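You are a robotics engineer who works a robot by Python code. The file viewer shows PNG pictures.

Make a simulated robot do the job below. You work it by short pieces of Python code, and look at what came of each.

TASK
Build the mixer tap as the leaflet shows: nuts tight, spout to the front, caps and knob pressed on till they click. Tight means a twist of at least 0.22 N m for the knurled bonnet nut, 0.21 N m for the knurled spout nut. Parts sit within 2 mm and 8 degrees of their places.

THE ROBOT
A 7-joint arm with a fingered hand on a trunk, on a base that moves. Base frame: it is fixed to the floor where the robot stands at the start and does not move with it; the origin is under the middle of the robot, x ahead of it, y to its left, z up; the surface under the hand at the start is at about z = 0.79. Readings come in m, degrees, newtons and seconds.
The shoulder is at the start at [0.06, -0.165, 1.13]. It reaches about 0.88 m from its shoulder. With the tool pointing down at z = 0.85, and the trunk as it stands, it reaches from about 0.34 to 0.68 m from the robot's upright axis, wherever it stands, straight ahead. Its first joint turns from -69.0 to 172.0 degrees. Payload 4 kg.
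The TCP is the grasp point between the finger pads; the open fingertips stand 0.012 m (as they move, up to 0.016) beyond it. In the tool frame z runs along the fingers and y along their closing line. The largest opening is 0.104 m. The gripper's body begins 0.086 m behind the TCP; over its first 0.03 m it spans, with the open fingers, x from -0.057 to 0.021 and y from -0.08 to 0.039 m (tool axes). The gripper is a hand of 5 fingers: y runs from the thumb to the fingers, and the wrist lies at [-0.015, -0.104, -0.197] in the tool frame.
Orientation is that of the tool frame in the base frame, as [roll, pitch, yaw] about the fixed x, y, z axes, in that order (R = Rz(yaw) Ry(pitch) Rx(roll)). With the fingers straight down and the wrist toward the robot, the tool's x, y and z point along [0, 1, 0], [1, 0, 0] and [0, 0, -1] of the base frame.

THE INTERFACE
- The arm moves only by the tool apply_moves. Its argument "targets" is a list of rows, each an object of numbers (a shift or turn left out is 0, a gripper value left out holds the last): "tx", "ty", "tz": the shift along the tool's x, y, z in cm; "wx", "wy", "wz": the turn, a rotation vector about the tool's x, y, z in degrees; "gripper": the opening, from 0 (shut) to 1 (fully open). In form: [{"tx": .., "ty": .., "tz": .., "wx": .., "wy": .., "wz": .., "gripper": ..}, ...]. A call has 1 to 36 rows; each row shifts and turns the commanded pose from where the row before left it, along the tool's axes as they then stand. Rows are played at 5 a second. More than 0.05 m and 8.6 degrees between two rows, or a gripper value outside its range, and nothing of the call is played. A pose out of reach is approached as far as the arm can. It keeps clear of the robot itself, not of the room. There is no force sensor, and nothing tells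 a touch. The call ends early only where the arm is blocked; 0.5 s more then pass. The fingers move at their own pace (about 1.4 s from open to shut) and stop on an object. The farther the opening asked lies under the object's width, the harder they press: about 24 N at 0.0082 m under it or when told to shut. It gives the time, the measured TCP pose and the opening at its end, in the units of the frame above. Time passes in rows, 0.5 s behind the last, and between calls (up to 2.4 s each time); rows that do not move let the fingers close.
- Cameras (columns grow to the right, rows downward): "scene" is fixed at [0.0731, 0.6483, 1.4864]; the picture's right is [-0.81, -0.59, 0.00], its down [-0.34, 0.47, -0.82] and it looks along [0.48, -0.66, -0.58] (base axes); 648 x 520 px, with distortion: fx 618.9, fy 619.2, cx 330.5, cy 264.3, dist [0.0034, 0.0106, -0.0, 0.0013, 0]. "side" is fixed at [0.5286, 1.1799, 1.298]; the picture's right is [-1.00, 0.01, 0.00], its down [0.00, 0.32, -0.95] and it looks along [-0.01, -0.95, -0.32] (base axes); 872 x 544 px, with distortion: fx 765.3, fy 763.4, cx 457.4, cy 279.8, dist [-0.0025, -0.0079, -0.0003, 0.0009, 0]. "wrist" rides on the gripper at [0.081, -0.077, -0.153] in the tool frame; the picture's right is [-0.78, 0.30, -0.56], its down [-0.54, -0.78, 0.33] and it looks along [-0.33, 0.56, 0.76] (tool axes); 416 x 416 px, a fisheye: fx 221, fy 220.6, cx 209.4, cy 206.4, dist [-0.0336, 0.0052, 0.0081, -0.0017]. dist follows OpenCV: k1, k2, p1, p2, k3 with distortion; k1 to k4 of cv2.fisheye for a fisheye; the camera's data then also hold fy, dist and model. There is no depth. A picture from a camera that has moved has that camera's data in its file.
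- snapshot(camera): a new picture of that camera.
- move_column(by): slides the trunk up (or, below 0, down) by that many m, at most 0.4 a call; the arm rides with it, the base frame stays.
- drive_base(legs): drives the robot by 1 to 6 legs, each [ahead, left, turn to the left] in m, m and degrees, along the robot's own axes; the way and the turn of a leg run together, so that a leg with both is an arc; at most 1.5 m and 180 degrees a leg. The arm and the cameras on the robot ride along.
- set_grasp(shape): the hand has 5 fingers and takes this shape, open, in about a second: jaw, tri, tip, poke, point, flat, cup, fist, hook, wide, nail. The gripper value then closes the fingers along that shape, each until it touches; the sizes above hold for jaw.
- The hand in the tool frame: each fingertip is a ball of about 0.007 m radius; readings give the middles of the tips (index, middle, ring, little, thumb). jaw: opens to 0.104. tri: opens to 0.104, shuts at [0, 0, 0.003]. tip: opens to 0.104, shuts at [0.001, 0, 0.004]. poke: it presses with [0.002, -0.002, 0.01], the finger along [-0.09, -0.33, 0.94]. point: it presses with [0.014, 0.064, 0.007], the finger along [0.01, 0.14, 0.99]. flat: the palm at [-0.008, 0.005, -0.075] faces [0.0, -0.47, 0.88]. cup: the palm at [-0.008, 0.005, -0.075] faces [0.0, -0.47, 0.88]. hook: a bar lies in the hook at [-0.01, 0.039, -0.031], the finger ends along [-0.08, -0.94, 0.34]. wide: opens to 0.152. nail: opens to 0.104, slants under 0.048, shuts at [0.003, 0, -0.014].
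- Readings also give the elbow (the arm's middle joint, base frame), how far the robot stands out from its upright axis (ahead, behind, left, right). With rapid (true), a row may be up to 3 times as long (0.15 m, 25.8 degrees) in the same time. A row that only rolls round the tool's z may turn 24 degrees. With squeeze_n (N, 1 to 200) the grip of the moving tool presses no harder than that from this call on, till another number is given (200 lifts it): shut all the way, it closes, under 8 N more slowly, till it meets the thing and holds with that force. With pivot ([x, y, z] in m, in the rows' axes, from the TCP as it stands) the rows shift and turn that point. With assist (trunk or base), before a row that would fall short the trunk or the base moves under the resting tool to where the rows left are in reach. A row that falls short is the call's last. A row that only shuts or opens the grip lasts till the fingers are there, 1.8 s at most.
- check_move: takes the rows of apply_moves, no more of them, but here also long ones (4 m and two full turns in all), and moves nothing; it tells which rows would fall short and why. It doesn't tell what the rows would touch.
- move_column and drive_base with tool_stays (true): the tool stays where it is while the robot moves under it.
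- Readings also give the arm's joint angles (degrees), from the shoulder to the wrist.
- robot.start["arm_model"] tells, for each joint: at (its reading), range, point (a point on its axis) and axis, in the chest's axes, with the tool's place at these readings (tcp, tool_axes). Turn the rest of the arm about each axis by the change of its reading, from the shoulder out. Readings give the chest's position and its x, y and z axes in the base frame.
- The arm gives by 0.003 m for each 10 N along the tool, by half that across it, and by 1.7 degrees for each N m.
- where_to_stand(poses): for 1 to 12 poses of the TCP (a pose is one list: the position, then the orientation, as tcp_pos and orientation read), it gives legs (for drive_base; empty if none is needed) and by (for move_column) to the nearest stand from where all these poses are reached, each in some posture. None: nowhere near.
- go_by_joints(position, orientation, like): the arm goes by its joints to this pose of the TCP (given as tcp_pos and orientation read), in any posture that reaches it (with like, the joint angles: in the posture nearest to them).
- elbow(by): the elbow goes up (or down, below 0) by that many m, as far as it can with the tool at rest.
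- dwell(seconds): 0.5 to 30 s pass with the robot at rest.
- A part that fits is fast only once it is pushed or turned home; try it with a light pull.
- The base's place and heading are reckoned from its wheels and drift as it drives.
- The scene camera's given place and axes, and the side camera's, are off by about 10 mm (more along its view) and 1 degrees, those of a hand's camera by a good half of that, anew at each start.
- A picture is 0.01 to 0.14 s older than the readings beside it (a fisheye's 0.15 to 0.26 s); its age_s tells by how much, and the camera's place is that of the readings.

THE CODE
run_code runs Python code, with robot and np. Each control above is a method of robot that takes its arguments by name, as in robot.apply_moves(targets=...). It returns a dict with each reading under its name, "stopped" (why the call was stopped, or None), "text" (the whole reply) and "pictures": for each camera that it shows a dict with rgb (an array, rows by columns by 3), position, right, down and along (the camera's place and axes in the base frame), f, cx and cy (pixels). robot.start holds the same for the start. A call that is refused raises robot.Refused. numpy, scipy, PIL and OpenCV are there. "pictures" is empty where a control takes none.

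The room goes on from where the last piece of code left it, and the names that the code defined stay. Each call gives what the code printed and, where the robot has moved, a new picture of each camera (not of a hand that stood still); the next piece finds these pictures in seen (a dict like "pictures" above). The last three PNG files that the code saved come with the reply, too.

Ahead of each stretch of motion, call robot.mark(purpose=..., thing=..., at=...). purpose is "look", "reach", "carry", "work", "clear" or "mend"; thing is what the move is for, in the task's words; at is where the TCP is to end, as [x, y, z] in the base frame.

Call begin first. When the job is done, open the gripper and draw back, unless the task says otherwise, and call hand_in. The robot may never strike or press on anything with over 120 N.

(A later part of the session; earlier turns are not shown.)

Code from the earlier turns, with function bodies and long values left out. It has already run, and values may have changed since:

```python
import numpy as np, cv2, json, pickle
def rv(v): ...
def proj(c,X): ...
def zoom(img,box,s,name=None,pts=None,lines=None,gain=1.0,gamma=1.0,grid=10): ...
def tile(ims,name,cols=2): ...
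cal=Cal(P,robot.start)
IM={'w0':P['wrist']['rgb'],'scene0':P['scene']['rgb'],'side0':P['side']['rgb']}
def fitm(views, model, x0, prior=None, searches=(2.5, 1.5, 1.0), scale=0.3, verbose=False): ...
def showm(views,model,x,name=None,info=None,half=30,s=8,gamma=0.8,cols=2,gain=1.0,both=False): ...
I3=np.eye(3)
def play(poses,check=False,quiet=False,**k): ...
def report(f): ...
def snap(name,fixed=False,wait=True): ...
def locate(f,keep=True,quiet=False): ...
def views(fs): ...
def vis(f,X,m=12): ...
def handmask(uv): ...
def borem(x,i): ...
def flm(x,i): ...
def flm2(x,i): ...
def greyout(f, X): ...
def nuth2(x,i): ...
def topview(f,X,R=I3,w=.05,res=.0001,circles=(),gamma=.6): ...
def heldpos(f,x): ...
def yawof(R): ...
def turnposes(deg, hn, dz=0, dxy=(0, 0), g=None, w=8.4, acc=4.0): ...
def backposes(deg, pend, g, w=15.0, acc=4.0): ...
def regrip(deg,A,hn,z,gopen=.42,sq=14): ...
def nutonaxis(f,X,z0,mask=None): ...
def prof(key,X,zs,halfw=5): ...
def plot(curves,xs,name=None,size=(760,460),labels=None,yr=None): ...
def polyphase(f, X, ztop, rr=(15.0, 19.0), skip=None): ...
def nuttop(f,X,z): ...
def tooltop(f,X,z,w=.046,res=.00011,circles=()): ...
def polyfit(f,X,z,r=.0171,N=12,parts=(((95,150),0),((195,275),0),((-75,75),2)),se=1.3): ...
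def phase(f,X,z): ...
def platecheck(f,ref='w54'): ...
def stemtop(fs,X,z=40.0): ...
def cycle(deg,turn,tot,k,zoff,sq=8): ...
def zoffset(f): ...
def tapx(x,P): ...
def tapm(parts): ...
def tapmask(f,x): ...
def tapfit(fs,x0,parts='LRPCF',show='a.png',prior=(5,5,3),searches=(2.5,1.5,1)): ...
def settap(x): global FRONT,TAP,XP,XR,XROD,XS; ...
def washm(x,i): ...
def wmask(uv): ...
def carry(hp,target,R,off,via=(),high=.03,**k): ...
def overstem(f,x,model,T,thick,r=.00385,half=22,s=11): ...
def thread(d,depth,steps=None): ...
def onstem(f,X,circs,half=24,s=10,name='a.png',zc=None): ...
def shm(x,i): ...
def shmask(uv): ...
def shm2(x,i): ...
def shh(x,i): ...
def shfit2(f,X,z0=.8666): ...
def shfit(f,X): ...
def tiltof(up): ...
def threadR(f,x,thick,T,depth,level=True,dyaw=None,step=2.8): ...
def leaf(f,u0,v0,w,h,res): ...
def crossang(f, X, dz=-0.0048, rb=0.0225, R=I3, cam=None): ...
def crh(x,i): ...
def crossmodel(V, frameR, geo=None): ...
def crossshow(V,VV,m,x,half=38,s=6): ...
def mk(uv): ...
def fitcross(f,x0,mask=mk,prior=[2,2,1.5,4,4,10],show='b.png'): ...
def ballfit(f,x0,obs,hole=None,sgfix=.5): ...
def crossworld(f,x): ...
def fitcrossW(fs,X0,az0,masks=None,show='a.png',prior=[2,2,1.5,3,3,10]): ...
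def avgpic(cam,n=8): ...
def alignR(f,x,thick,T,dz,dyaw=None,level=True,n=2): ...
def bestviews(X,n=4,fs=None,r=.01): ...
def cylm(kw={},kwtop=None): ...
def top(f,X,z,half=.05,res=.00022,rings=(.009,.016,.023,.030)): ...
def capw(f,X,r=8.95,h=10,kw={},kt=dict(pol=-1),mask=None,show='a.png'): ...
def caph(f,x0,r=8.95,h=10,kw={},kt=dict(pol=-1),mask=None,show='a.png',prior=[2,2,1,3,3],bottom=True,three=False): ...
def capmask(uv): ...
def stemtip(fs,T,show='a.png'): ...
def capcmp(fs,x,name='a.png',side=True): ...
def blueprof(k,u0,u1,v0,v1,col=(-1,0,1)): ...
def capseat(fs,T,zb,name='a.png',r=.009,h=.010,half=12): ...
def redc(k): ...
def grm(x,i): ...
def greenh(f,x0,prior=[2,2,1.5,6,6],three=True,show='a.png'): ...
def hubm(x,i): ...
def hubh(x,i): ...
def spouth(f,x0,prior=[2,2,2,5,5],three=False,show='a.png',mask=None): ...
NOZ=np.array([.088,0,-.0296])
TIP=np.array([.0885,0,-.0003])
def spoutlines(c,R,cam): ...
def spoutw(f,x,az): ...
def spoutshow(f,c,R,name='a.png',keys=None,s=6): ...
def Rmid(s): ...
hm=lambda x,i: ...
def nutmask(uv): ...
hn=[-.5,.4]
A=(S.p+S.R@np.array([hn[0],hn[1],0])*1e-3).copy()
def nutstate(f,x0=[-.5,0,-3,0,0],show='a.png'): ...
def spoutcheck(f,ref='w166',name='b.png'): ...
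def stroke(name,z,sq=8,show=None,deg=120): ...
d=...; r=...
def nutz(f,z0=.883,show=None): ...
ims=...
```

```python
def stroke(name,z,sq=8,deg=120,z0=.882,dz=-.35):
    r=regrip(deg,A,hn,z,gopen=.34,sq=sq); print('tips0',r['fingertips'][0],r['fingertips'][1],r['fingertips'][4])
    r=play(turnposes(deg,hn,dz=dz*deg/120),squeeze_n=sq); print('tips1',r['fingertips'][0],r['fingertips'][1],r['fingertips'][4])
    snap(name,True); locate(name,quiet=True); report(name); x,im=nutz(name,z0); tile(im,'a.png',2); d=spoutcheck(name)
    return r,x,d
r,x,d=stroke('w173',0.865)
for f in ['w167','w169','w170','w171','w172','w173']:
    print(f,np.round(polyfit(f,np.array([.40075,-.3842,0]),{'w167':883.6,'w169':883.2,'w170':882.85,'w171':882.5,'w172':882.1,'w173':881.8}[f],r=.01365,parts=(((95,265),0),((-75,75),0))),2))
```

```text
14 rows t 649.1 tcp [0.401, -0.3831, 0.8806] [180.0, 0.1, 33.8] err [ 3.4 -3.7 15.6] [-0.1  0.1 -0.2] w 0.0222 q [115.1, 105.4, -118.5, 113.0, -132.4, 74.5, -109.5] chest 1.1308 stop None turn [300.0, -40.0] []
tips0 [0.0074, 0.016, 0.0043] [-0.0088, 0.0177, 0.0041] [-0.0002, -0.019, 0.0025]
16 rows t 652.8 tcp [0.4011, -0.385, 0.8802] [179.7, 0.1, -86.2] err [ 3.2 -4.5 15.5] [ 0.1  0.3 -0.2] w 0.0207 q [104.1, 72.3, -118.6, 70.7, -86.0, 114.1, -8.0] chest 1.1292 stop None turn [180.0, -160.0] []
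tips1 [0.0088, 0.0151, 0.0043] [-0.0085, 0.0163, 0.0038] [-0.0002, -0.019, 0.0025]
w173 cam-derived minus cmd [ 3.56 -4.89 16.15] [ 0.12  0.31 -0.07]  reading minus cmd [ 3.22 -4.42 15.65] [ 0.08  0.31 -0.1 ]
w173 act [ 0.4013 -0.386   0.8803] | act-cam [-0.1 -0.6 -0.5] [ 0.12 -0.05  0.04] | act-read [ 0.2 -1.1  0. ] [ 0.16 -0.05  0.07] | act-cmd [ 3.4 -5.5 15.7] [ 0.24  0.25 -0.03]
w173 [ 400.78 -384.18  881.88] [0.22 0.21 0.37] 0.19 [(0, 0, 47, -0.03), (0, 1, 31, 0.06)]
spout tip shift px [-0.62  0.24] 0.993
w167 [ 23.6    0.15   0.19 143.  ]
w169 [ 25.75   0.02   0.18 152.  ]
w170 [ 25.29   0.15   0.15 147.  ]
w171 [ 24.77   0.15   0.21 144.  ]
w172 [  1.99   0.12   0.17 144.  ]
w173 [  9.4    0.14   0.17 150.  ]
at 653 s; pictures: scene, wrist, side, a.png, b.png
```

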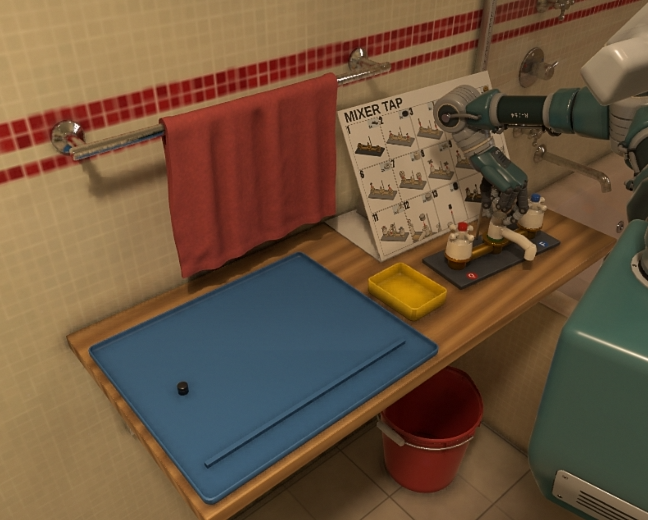

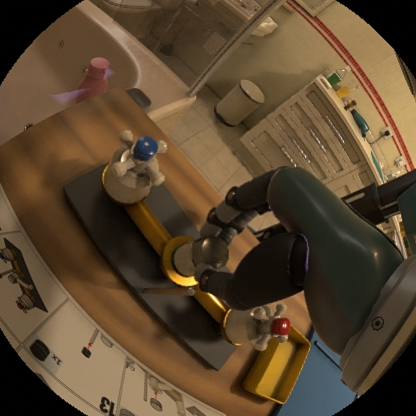

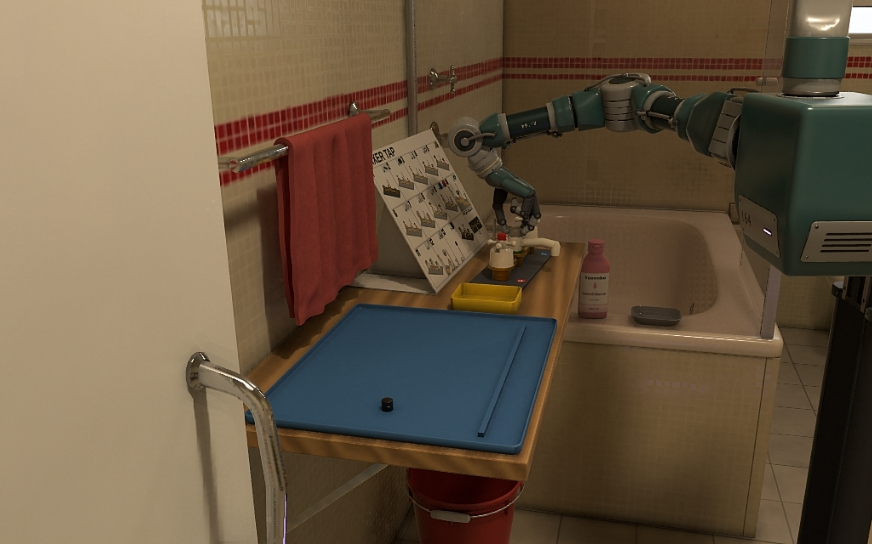

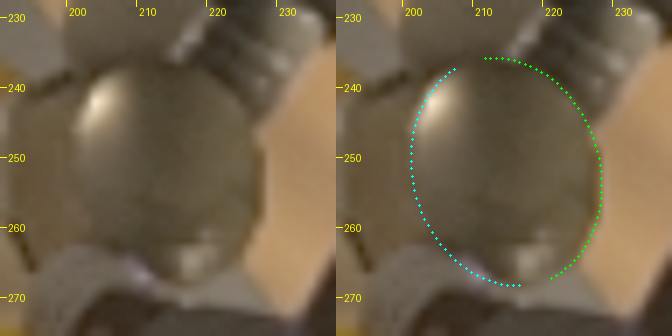

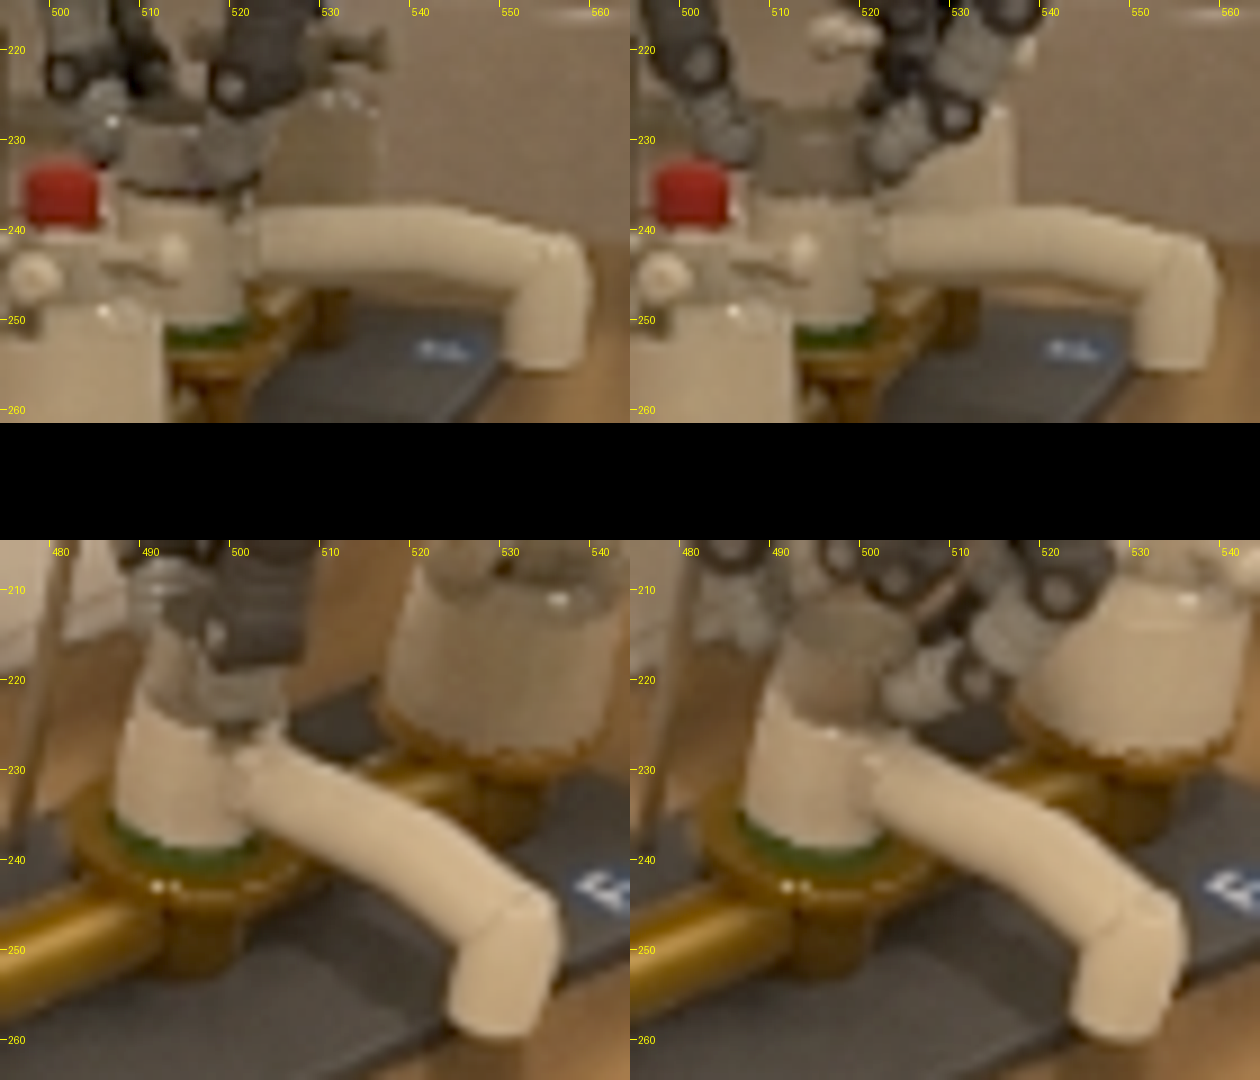

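```python
r=regrip(120,A,hn,0.8645,gopen=.34,sq=8); print('tips0',r['fingertips'][0],r['fingertips'][1],r['fingertips'][4])
def part(name,deg,sq=8,z0=.8818):
    r=play(turnposes(deg,hn,dz=-.35*deg/120),squeeze_n=sq); print('tips1',r['fingertips'][0],r['fingertips'][1],r['fingertips'][4])
    snap(name,True); locate(name,quiet=True); report(name); x,im=nutz(name,z0); tile(im,'a.png',2); d=spoutcheck(name)
    print('phase',np.round(polyfit(name,np.array([.40075,-.3842,0]),x[2],r=.01365,parts=(((95,265),0),((-75,75),0))),2))
    return r,x,d
r,x,d=part('w174',30)
```

```text
14 rows t 658.6 tcp [0.4014, -0.385, 0.8804] [179.8, -0.2, 33.9] err [ 3.8 -5.6 15.9] [-0.1 -0.3 -0.1] w 0.0212 q [114.3, 105.6, -117.7, 113.0, -132.5, 74.1, -109.3] chest 1.1274 stop None turn [300.0, -40.0] []
tips0 [0.0088, 0.0151, 0.0043] [-0.0083, 0.0169, 0.0037] [-0.0005, -0.0201, 0.003]
6 rows t 660.7 tcp [0.4016, -0.385, 0.8807] [179.8, 0.1, 4.1] err [ 3.7 -5.4 16.3] [-0.2  0.1  0.1] w 0.0201 q [111.7, 95.0, -118.7, 109.5, -130.8, 91.9, -77.6] chest 1.1274 stop None turn [270.0, -70.0] []
tips1 [0.0088, 0.0151, 0.0043] [-0.0087, 0.0166, 0.0044] [-0.0005, -0.0201, 0.003]
w174 cam-derived minus cmd [ 4.24 -5.49 15.05] [-0.13  0.13  0.21]  reading minus cmd [ 3.68 -5.33 16.29] [-0.21  0.09  0.2 ]
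w174 act [ 0.4025 -0.3845  0.8805] | act-cam [0.3 0.6 1. ] [ 0.04  0.03 -0.11] | act-read [ 0.9  0.4 -0.2] [ 0.12  0.07 -0.1 ] | act-cmd [ 4.6 -4.9 16.1] [-0.09  0.16  0.1 ]
w174 [ 400.66 -384.05  881.84] [0.29 0.32 0.51] 0.31 [(0, 0, 45, 0.01), (0, 1, 23, 0.06)]
spout tip shift px [-1.51  0.5 ] 0.986
phase [ 11.48   0.05   0.26 147.  ]
at 661 s; pictures: scene, wrist, side, a.png, b.png
```

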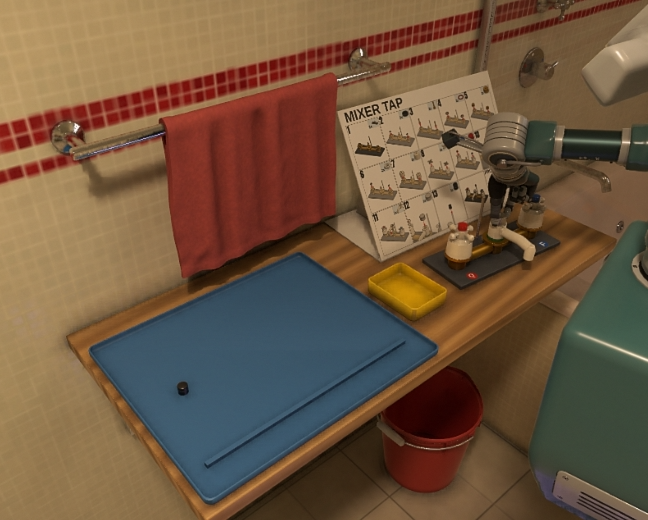

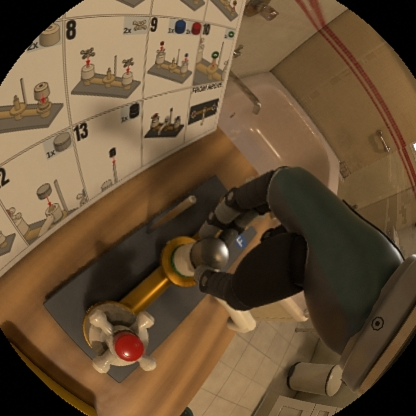

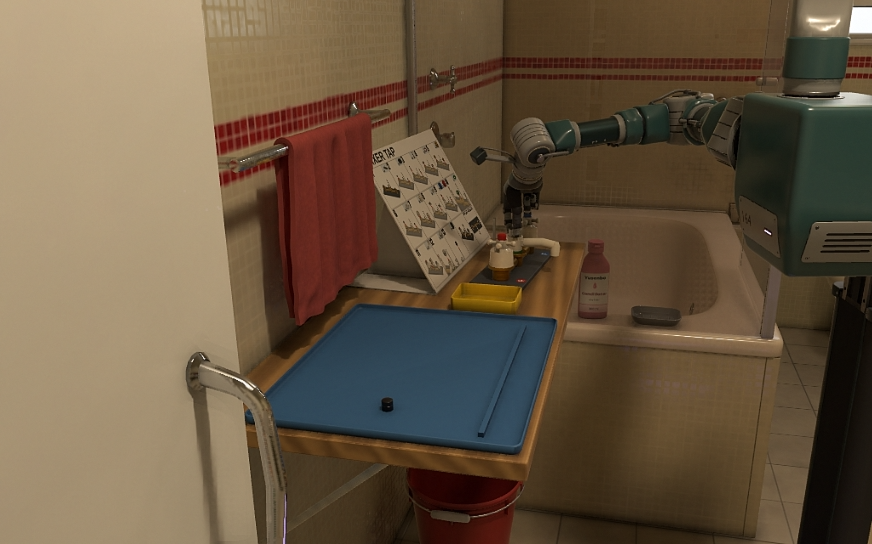

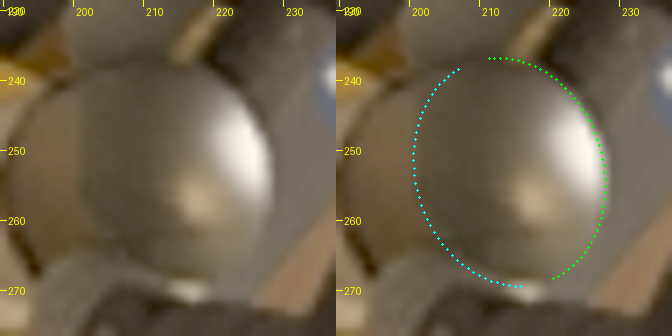

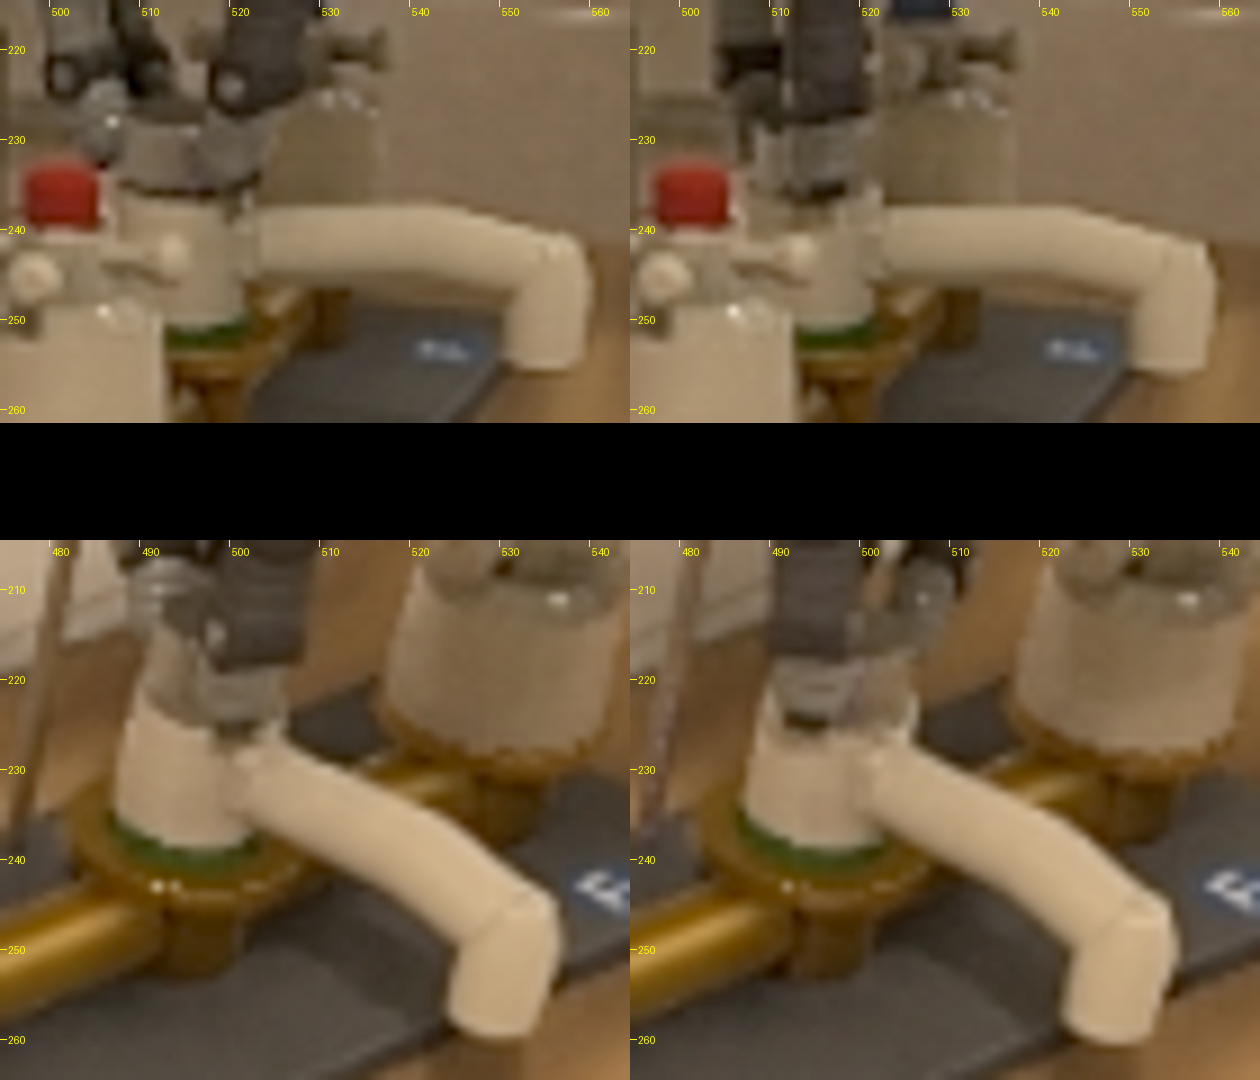

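```python
print(NOZ,TIP,FRONT)
def eccs(a,b,box,init=(0,0)):
    x0,y0,x1,y1=box; M=np.array([[1,0,x0+init[0]],[0,1,y0+init[1]]],np.float32)
    A_=a[y0:y1,x0:x1].astype(np.float32).mean(2); B_=b.astype(np.float32).mean(2)
    cc,M=cv2.findTransformECC(A_,B_,M,cv2.MOTION_TRANSLATION,(3,80,1e-5),None,1); return M[:,2]-[x0,y0],cc
HB=np.array([.4008,-.3837,.8365])
def tippt(az,dr): return HB+rv([0,0,az])@rv([0,dr,0])@(np.array([0,0,.0296])+(np.array(NOZ)+np.array(TIP))/2)
def spoutpose(f,ref='w166',x0=(159.8,2.6)):
    cs=[c for im,c in views(['scene'+ref,'side'+ref])]; P0=tippt(159.8,2.6); u0=[proj(c,P0) for c in cs]; ini=[proj(c,tippt(*x0))-u for c,u in zip(cs,u0)]
    s1,c1=eccs(IM['scene'+ref],IM['scene'+f],(521,243,540,263),ini[0]); s2,c2=eccs(IM['side'+ref],IM['side'+f],(545,236,564,258),ini[1])
    from scipy.optimize import least_squares
    res=least_squares(lambda x:np.r_[proj(cs[0],tippt(*x))-u0[0]-s1,proj(cs[1],tippt(*x))-u0[1]-s2],x0)
    print(f,'scene',s1.round(2),round(c1,3),'side',s2.round(2),round(c2,3),'az, droop',res.x.round(2),'res',res.fun.round(2)); return res.x
print([proj(c,tippt(159.8,2.6)) for im,c in views(['scenew166','sidew166'])])
for f in ['w170','w172','w173','w174']: spoutpose(f)
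tile([zoom(IM[k],(170,220,250,300),8,gamma=.6) for k in ['w173','w174']],'a.png',2)
```

```text
[ 0.088   0.     -0.0296] [ 0.0885  0.     -0.0003] 159.84030376294334
[array([531.7427, 250.7133]), array([555.7419, 247.6688])]
w170 scene [-0.01  0.02] 1.0 side [0.02 0.03] 0.991 az, droop [159.8    2.63] res [ 0.01  0.01 -0.02 -0.01]
w172 scene [0.01 0.02] 0.999 side [0.03 0.05] 0.992 az, droop [159.84   2.66] res [ 0.01  0.01 -0.02 -0.01]
w173 scene [-0.65  0.29] 0.993 side [-0.25  0.21] 0.985 az, droop [158.63   2.58] res [-0.02 -0.01  0.05  0.  ]
w174 scene [-1.58  0.59] 0.991 side [-0.54  0.37] 0.979 az, droop [157.03   2.43] res [-0.01 -0.04  0.02  0.04]
at 661 s; pictures: a.png
```

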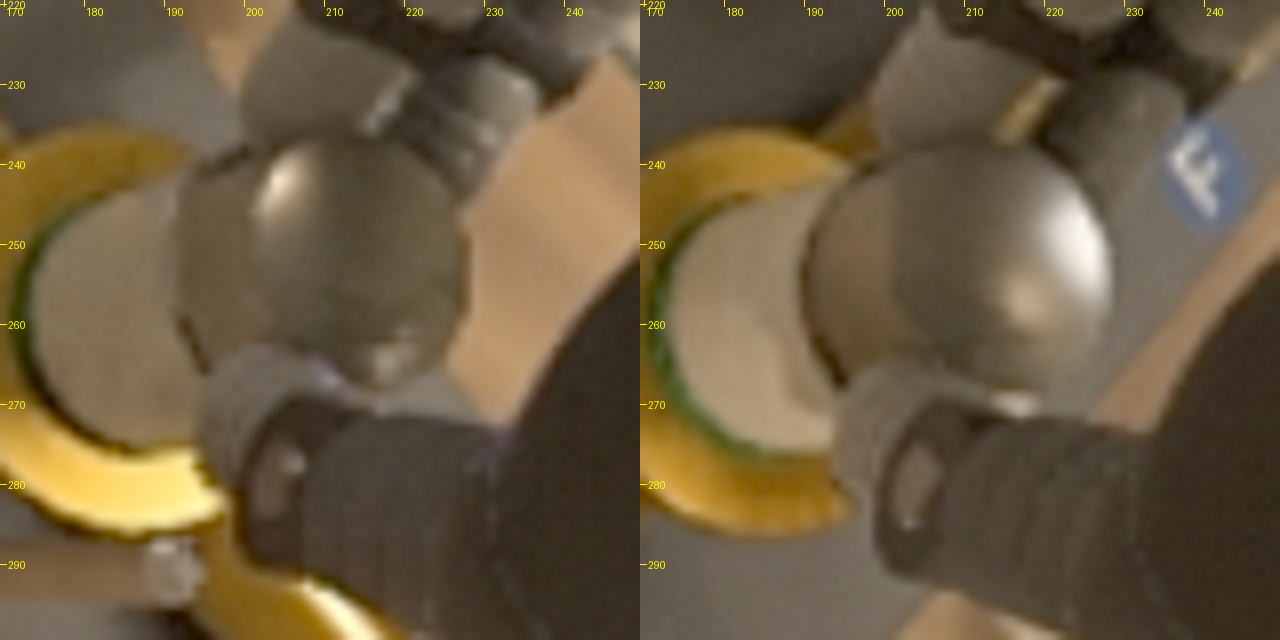

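```python
def part(name,deg,sq=8,z0=.8816,x0=(157,2.4)):
    r=play(turnposes(deg,hn,dz=-.35*deg/120),squeeze_n=sq); print('tips1',r['fingertips'][0],r['fingertips'][1],r['fingertips'][4])
    snap(name,True); locate(name,quiet=True); report(name); x,im=nutz(name,z0); tile(im,'a.png',2); d=spoutcheck(name)
    print('phase',np.round(polyfit(name,np.array([.40075,-.3842,0]),x[2],r=.01365,parts=(((95,265),0),((-75,75),0))),2))
    try: sp=spoutpose(name,x0=x0)
    except Exception as e: sp=None; print('spoutpose failed')
    return r,x,sp
r,x,sp=part('w175',90,x0=(153,2))
```

```text
13 rows t 664.3 tcp [0.4013, -0.3848, 0.8816] [179.7, 0.1, -86.5] err [ 3.4 -4.3 17.5] [ 0.1  0.3 -0.5] w 0.0197 q [104.6, 72.2, -119.6, 70.7, -85.6, 113.5, -7.9] chest 1.1299 stop None turn [180.0, -160.0] []
tips1 [0.0088, 0.0151, 0.0043] [-0.0087, 0.0166, 0.0044] [0.0, -0.0189, 0.0024]
w175 cam-derived minus cmd [ 2.54 -5.23 16.16] [ 0.03  0.13 -0.22]  reading minus cmd [ 3.42 -4.32 17.35] [-0.02  0.3  -0.4 ]
w175 act [ 0.4013 -0.3858  0.8806] | act-cam [ 0.8 -0.1  0.3] [0.16 0.   0.04] | act-read [-0.  -1.  -0.9] [ 0.2  -0.17  0.21] | act-cmd [ 3.4 -5.3 16.5] [ 0.18  0.13 -0.19]
w175 [ 400.71 -384.15  881.26] [0.23 0.21 0.39] 0.24 [(0, 0, 48, -0.01), (0, 1, 28, -0.02)]
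spout tip shift px [-3.79  0.85] 0.976
phase [ 13.3    0.19   0.19 147.  ]
w175 scene [-3.9  1.2] 0.987 side [-1.47  0.72] 0.966 az, droop [153.2    1.99] res [-0.03 -0.11  0.06  0.1 ]
at 665 s; pictures: scene, wrist, side, a.png, b.png
```

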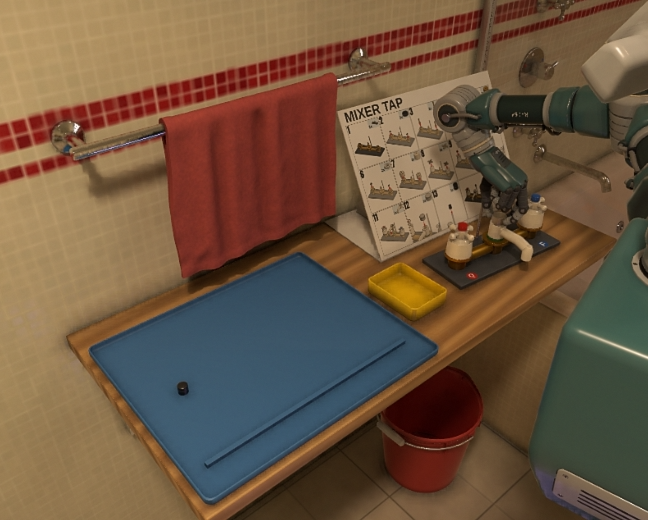

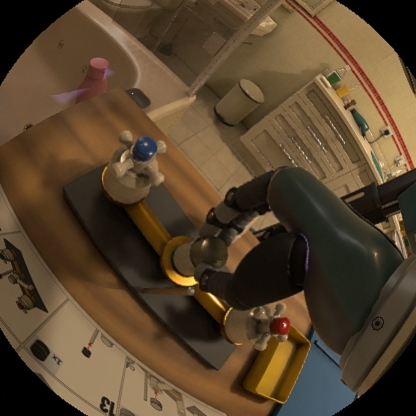

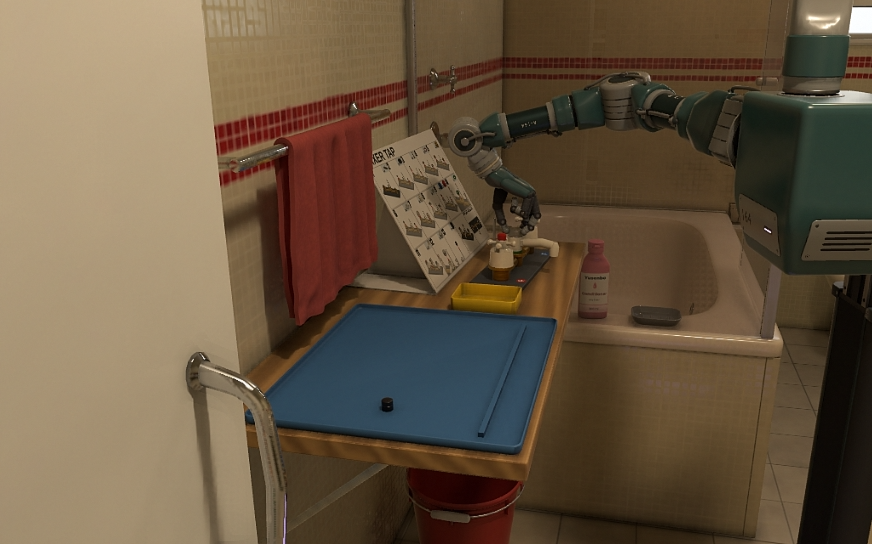

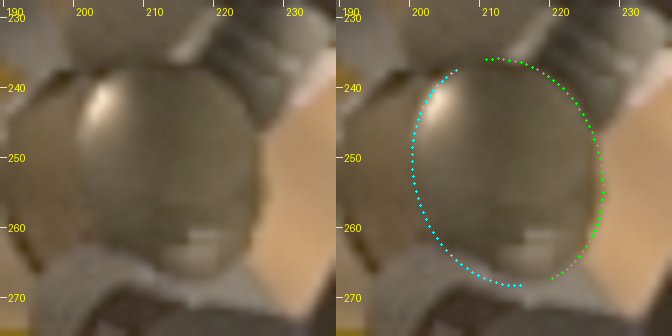

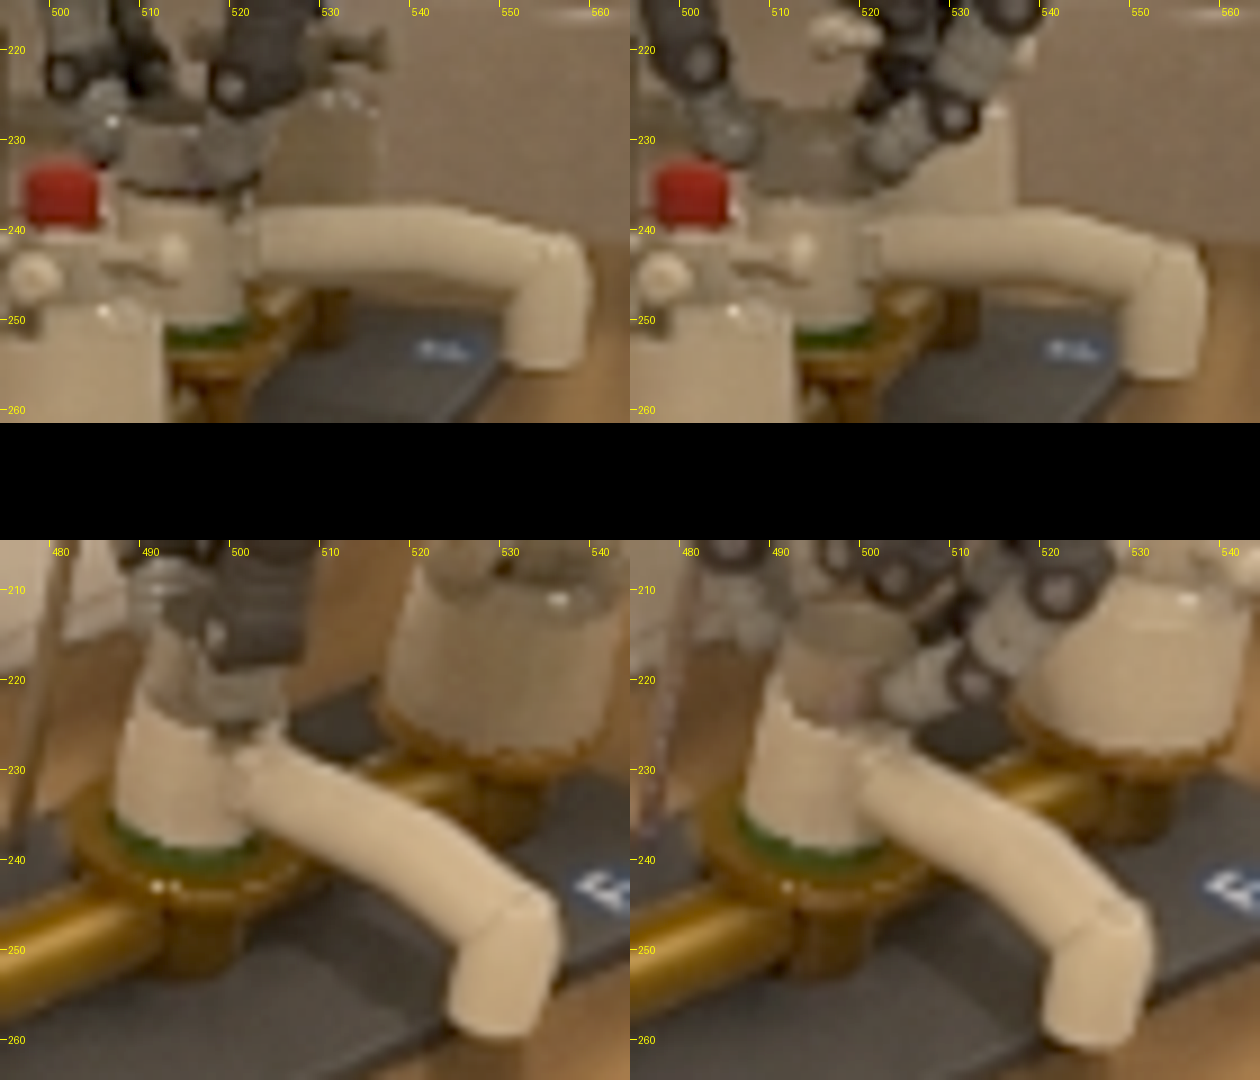

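```python
A=A+np.array([0,.0006,0])
r=regrip(120,A,hn,0.8628,gopen=.34,sq=8); print('tips0',r['fingertips'][0],r['fingertips'][1],r['fingertips'][4])
r,x,sp=part('w176',120,z0=.881,x0=(148,1.4))
```

```text
14 rows t 670.1 tcp [0.4003, -0.3826, 0.8809] [179.6, 0.2, 33.9] err [ 2.7 -3.8 18.1] [-0.4 -0.1 -0.1] w 0.0235 q [115.2, 105.7, -118.2, 113.5, -132.8, 74.9, -109.5] chest 1.1284 stop None turn [300.0, -40.0] []
tips0 [0.0093, 0.0177, 0.0036] [-0.0098, 0.0182, 0.0043] [0.0, -0.0189, 0.0024]
16 rows t 673.8 tcp [0.4021, -0.384, 0.8803] [179.9, -0.2, -86.1] err [ 4.2 -4.1 17.8] [-0.2  0.1 -0.1] w 0.0211 q [103.5, 72.4, -118.0, 70.9, -86.4, 113.8, -7.9] chest 1.1302 stop None turn [180.0, -160.0] []
tips1 [0.0095, 0.0165, 0.0043] [-0.0098, 0.0182, 0.0043] [0.0002, -0.0177, 0.0034]
w176 cam-derived minus cmd [ 4.32 -5.6  17.33] [-0.12 -0.11  0.05]  reading minus cmd [ 4.52 -4.22 17.75] [-0.3  -0.02  0.  ]
w176 act [ 0.402  -0.386   0.8799] | act-cam [-0.2 -0.5  0.1] [0.08 0.02 0.08] | act-read [-0.4 -1.9 -0.3] [ 0.26 -0.07  0.12] | act-cmd [ 4.1 -6.1 17.4] [-0.04 -0.1   0.12]
w176 [ 400.76 -384.25  880.89] [0.23 0.23 0.4 ] 0.28 [(0, 0, 48, 0.06), (0, 1, 30, -0.02)]
ecc fail
phase [ 25.84   0.21   0.19 142.  ]
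w176 scene [-6.45  1.53] 0.974 side [-2.7   0.89] 0.952 az, droop [149.19   1.29] res [-0.06 -0.18  0.13  0.17]
at 674 s; pictures: scene, wrist, side, a.png, b.png
```

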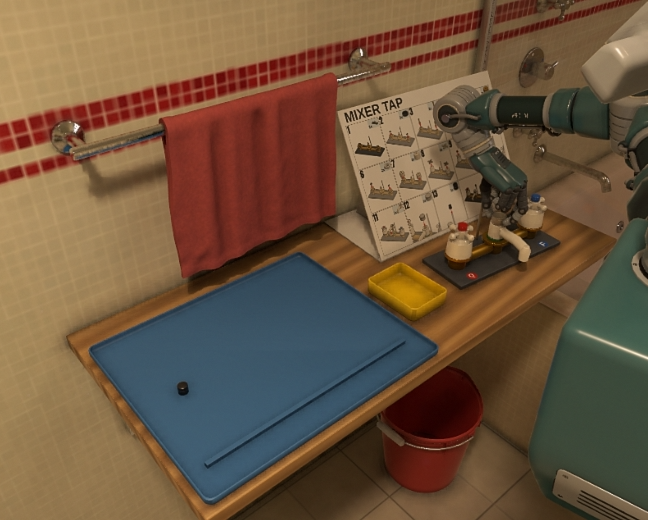

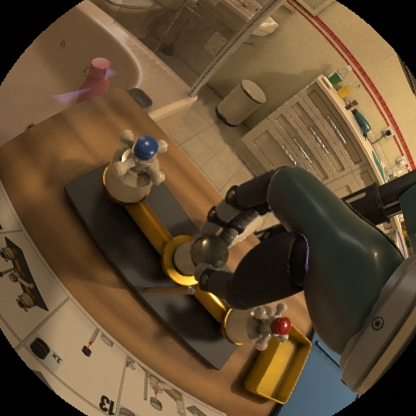

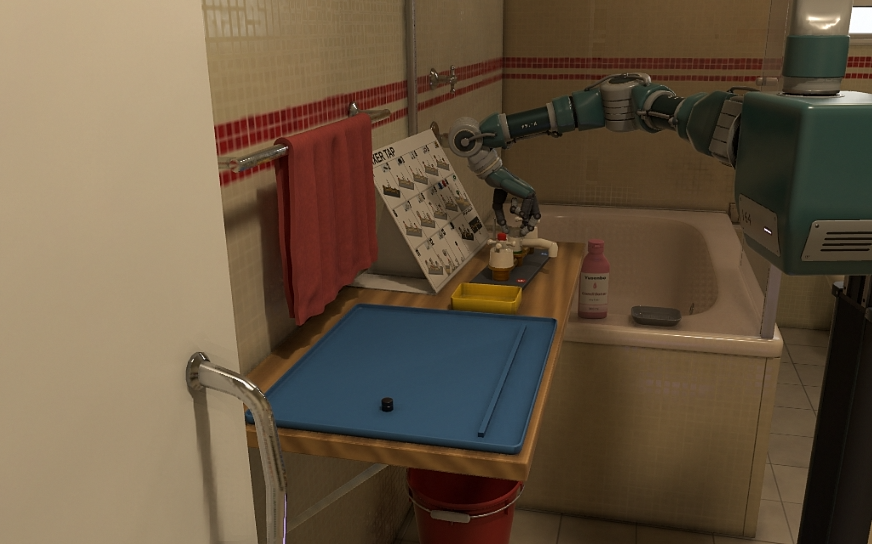

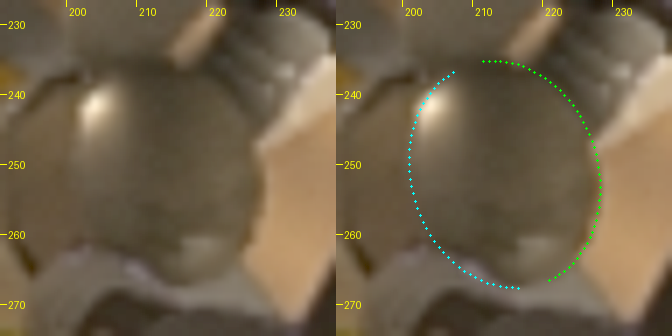

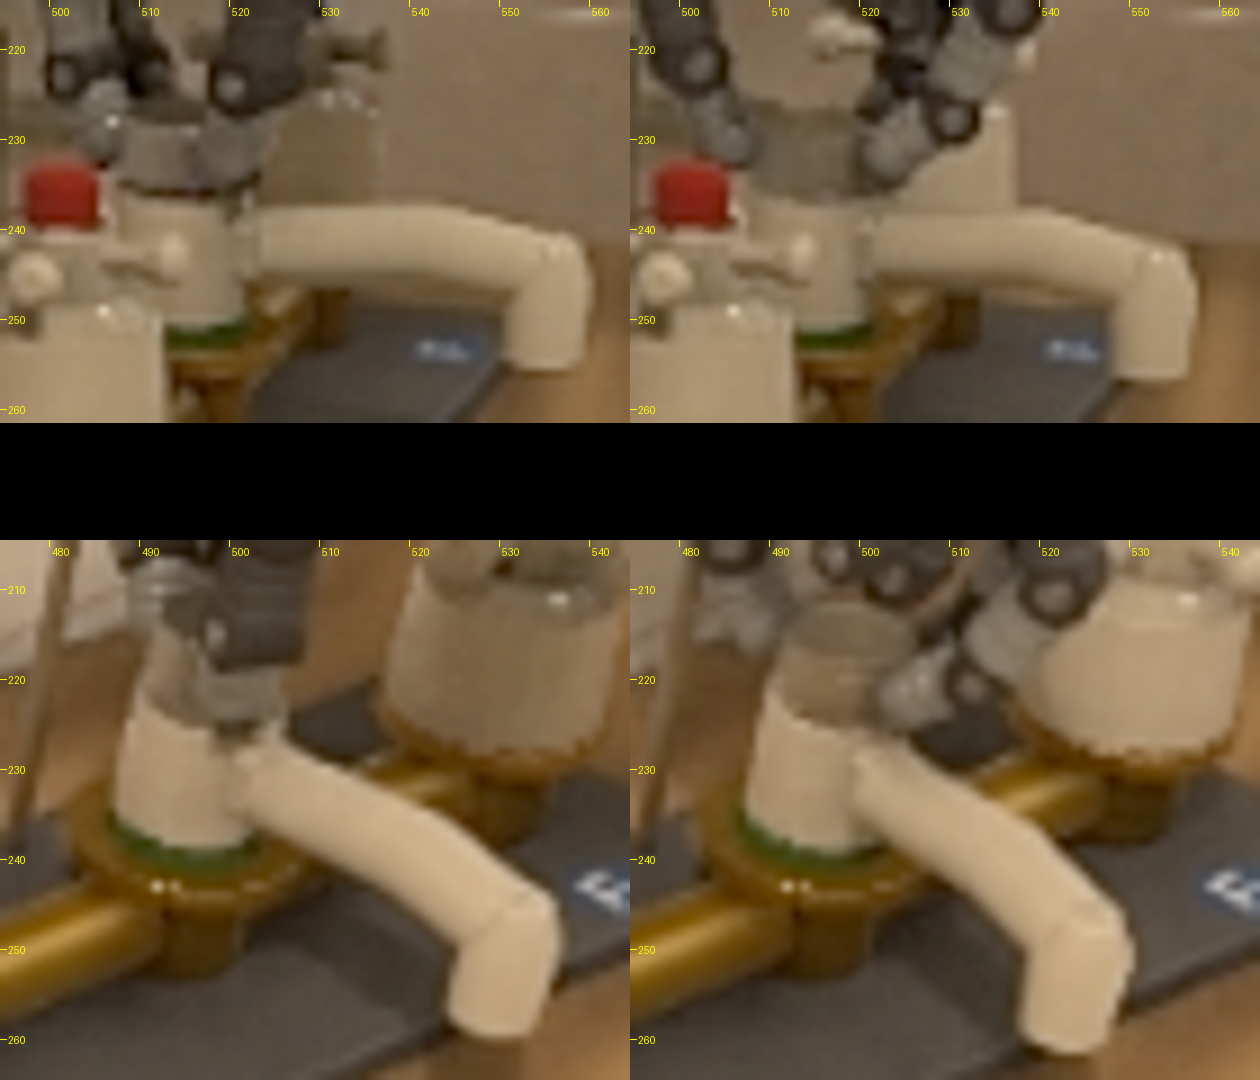

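```python
r=regrip(120,A,hn,0.861,gopen=.34,sq=8); print('tips0',r['fingertips'][0],r['fingertips'][1],r['fingertips'][4])
r,x,sp=part('w177',120,z0=.8806,x0=(145,.6))
```

```text
14 rows t 679.5 tcp [0.4022, -0.3841, 0.8789] [179.9, 0.2, 33.6] err [ 4.6 -5.3 17.9] [-0.2  0.1 -0.4] w 0.0223 q [115.5, 105.5, -119.1, 113.0, -132.9, 74.5, -109.1] chest 1.1307 stop None turn [300.0, -40.0] []
tips0 [0.0094, 0.0161, 0.0037] [-0.0098, 0.0182, 0.0043] [0.0003, -0.0202, 0.0015]
16 rows t 683.2 tcp [0.4026, -0.3846, 0.8795] [179.9, 0.1, -86.3] err [ 4.7 -4.7 18.8] [ 0.1  0.1 -0.3] w 0.0211 q [105.2, 72.1, -120.4, 70.5, -85.4, 113.4, -8.2] chest 1.1287 stop None turn [180.0, -160.0] []
tips1 [0.0094, 0.0161, 0.0037] [-0.0098, 0.0182, 0.0043] [0.0007, -0.018, 0.0025]
w177 cam-derived minus cmd [ 3.26 -6.43 17.9 ] [ 0.14  0.04 -0.14]  reading minus cmd [ 4.72 -4.72 18.75] [ 0.19  0.11 -0.3 ]
w177 act [ 0.4014 -0.3862  0.8784] | act-cam [ 0.3  0.1 -0.2] [ 0.15 -0.01  0.04] | act-read [-1.2 -1.6 -1. ] [ 0.1  -0.08  0.2 ] | act-cmd [ 3.5 -6.3 17.7] [ 0.29  0.03 -0.1 ]
w177 [ 400.81 -384.18  880.6 ] [0.23 0.21 0.4 ] 0.26 [(0, 0, 45, 0.05), (0, 1, 34, 0.03)]
ecc fail
phase [ 27.69   0.23   0.2  148.  ]
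w177 scene [-10.72   1.88] 0.952 side [-4.95  1.4 ] 0.935 az, droop [143.     0.47] res [-0.11 -0.18  0.22  0.15]
at 684 s; pictures: scene, wrist, side, a.png, b.png
```

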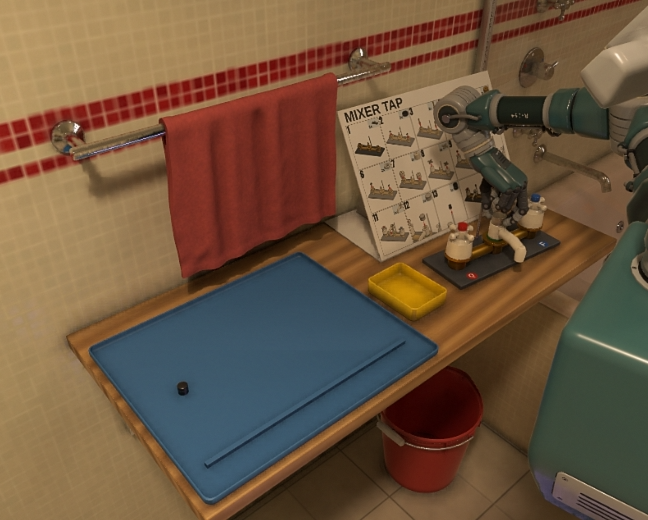

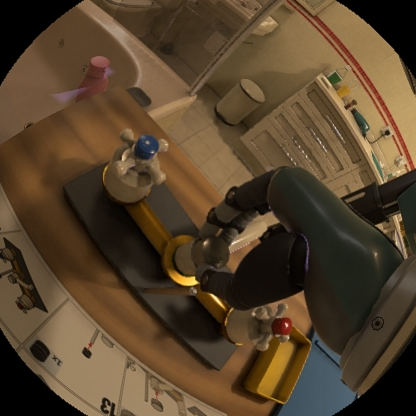

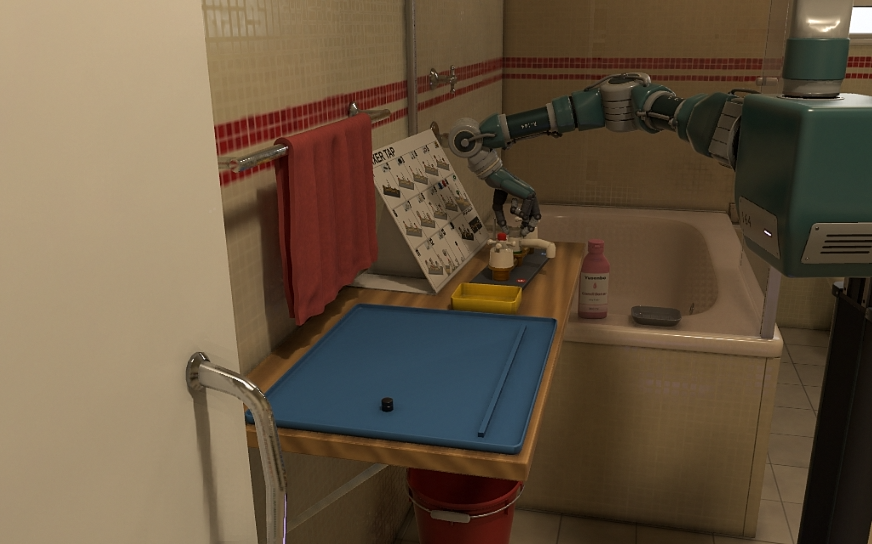

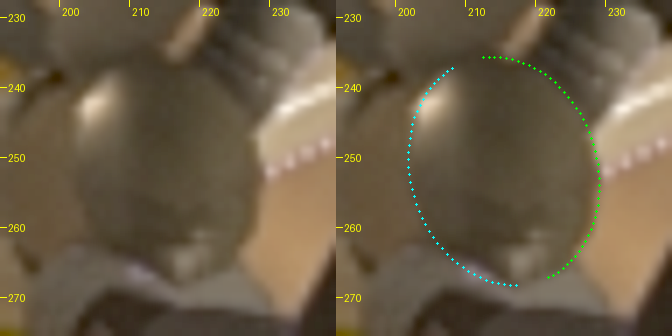

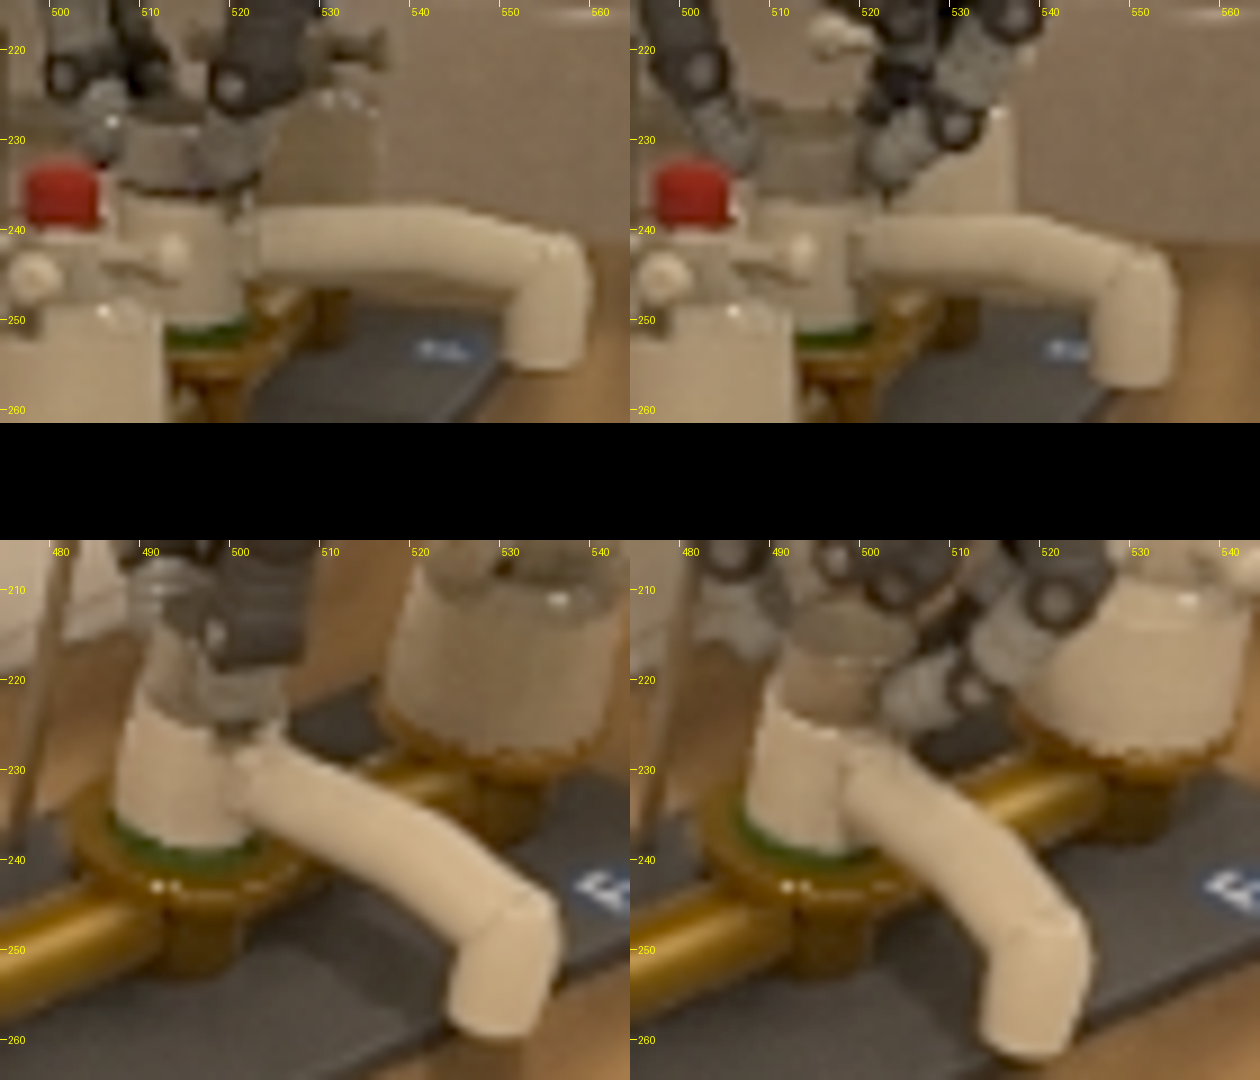

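```python
A=A+np.array([-.0003,.0005,0])
r=regrip(120,A,hn,0.8605,gopen=.34,sq=8); print('tips0',r['fingertips'][0],r['fingertips'][1],r['fingertips'][4])
snap('w178',True); locate('w178',quiet=True); report('w178'); x,im=nutz('w178',.8806)
print('phase',np.round(polyfit('w178',np.array([.40075,-.3842,0]),x[2],r=.01365,parts=(((95,265),0),((-75,75),0))),2)); spoutpose('w178',x0=(143,.5))
r,x,sp=part('w179',50,z0=.8805,x0=(140,.2))
```

```text
14 rows t 689.5 tcp [0.4013, -0.3838, 0.8792] [179.8, 0.1, 33.9] err [ 4.  -5.5 18.7] [-0.2 -0.  -0.1] w 0.0224 q [115.3, 105.5, -118.7, 112.9, -132.6, 74.3, -109.6] chest 1.1288 stop None turn [300.0, -40.0] []
tips0 [0.0087, 0.0153, 0.0037] [-0.0092, 0.0162, 0.0039] [0.0, -0.0195, 0.0034]
w178 cam-derived minus cmd [ 5.68 -5.74 17.52] [-0.09  0.11  0.01]  reading minus cmd [ 3.96 -5.5  18.8 ] [-0.14  0.03 -0.1 ]
w178 act [ 0.4023 -0.3836  0.879 ] | act-cam [-0.7  0.5  1. ] [ 0.05  0.03 -0.04] | act-read [ 1.   0.2 -0.3] [0.1  0.11 0.06] | act-cmd [ 5.  -5.3 18.5] [-0.04  0.14 -0.04]
w178 [ 400.79 -384.19  880.85] [0.11 0.3  0.39] 0.32 [(0, 0, 49, 0.02), (0, 1, 31, -0.06)]
phase [  2.42   0.1    0.17 153.  ]
w178 scene [-10.72   1.89] 0.951 side [-4.95  1.33] 0.942 az, droop [143.01   0.43] res [-0.11 -0.21  0.21  0.18]
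8 rows t 692.2 tcp [0.4006, -0.3841, 0.8793] [-180.0, -0.2, -16.5] err [ 2.9 -5.4 18.9] [-0.1 -0.2 -0.5] w 0.0225 q [110.5, 88.3, -119.7, 103.6, -123.4, 100.5, -58.8] chest 1.1294 stop None turn [250.0, -90.0] []
tips1 [0.0087, 0.0147, 0.0022] [-0.0092, 0.0162, 0.0039] [0.0001, -0.0206, 0.0018]
w179 cam-derived minus cmd [ 3.78 -8.37 17.29] [-0.04 -0.11 -0.19]  reading minus cmd [ 2.96 -5.54 19.15] [-0.25 -0.14 -0.3 ]
w179 act [ 0.4016 -0.385   0.8786] | act-cam [0.1 2.  0.9] [ 0.08 -0.06 -0.08] | act-read [ 0.9 -0.8 -0.9] [ 0.29 -0.03  0.03] | act-cmd [ 3.8 -6.4 18.2] [ 0.05 -0.16 -0.27]
w179 [ 400.75 -384.1   880.48] [0.31 0.16 0.42] 0.44 [(0, 0, 46, 0.02), (0, 1, 22, 0.14)]
ecc fail
phase [ 19.13   0.19   0.41 149.  ]
w179 scene [-11.58   1.87] 0.946 side [-5.49  1.4 ] 0.933 az, droop [141.77   0.22] res [-0.14 -0.2   0.27  0.16]
at 693 s; pictures: scene, wrist, side, a.png, b.png
```

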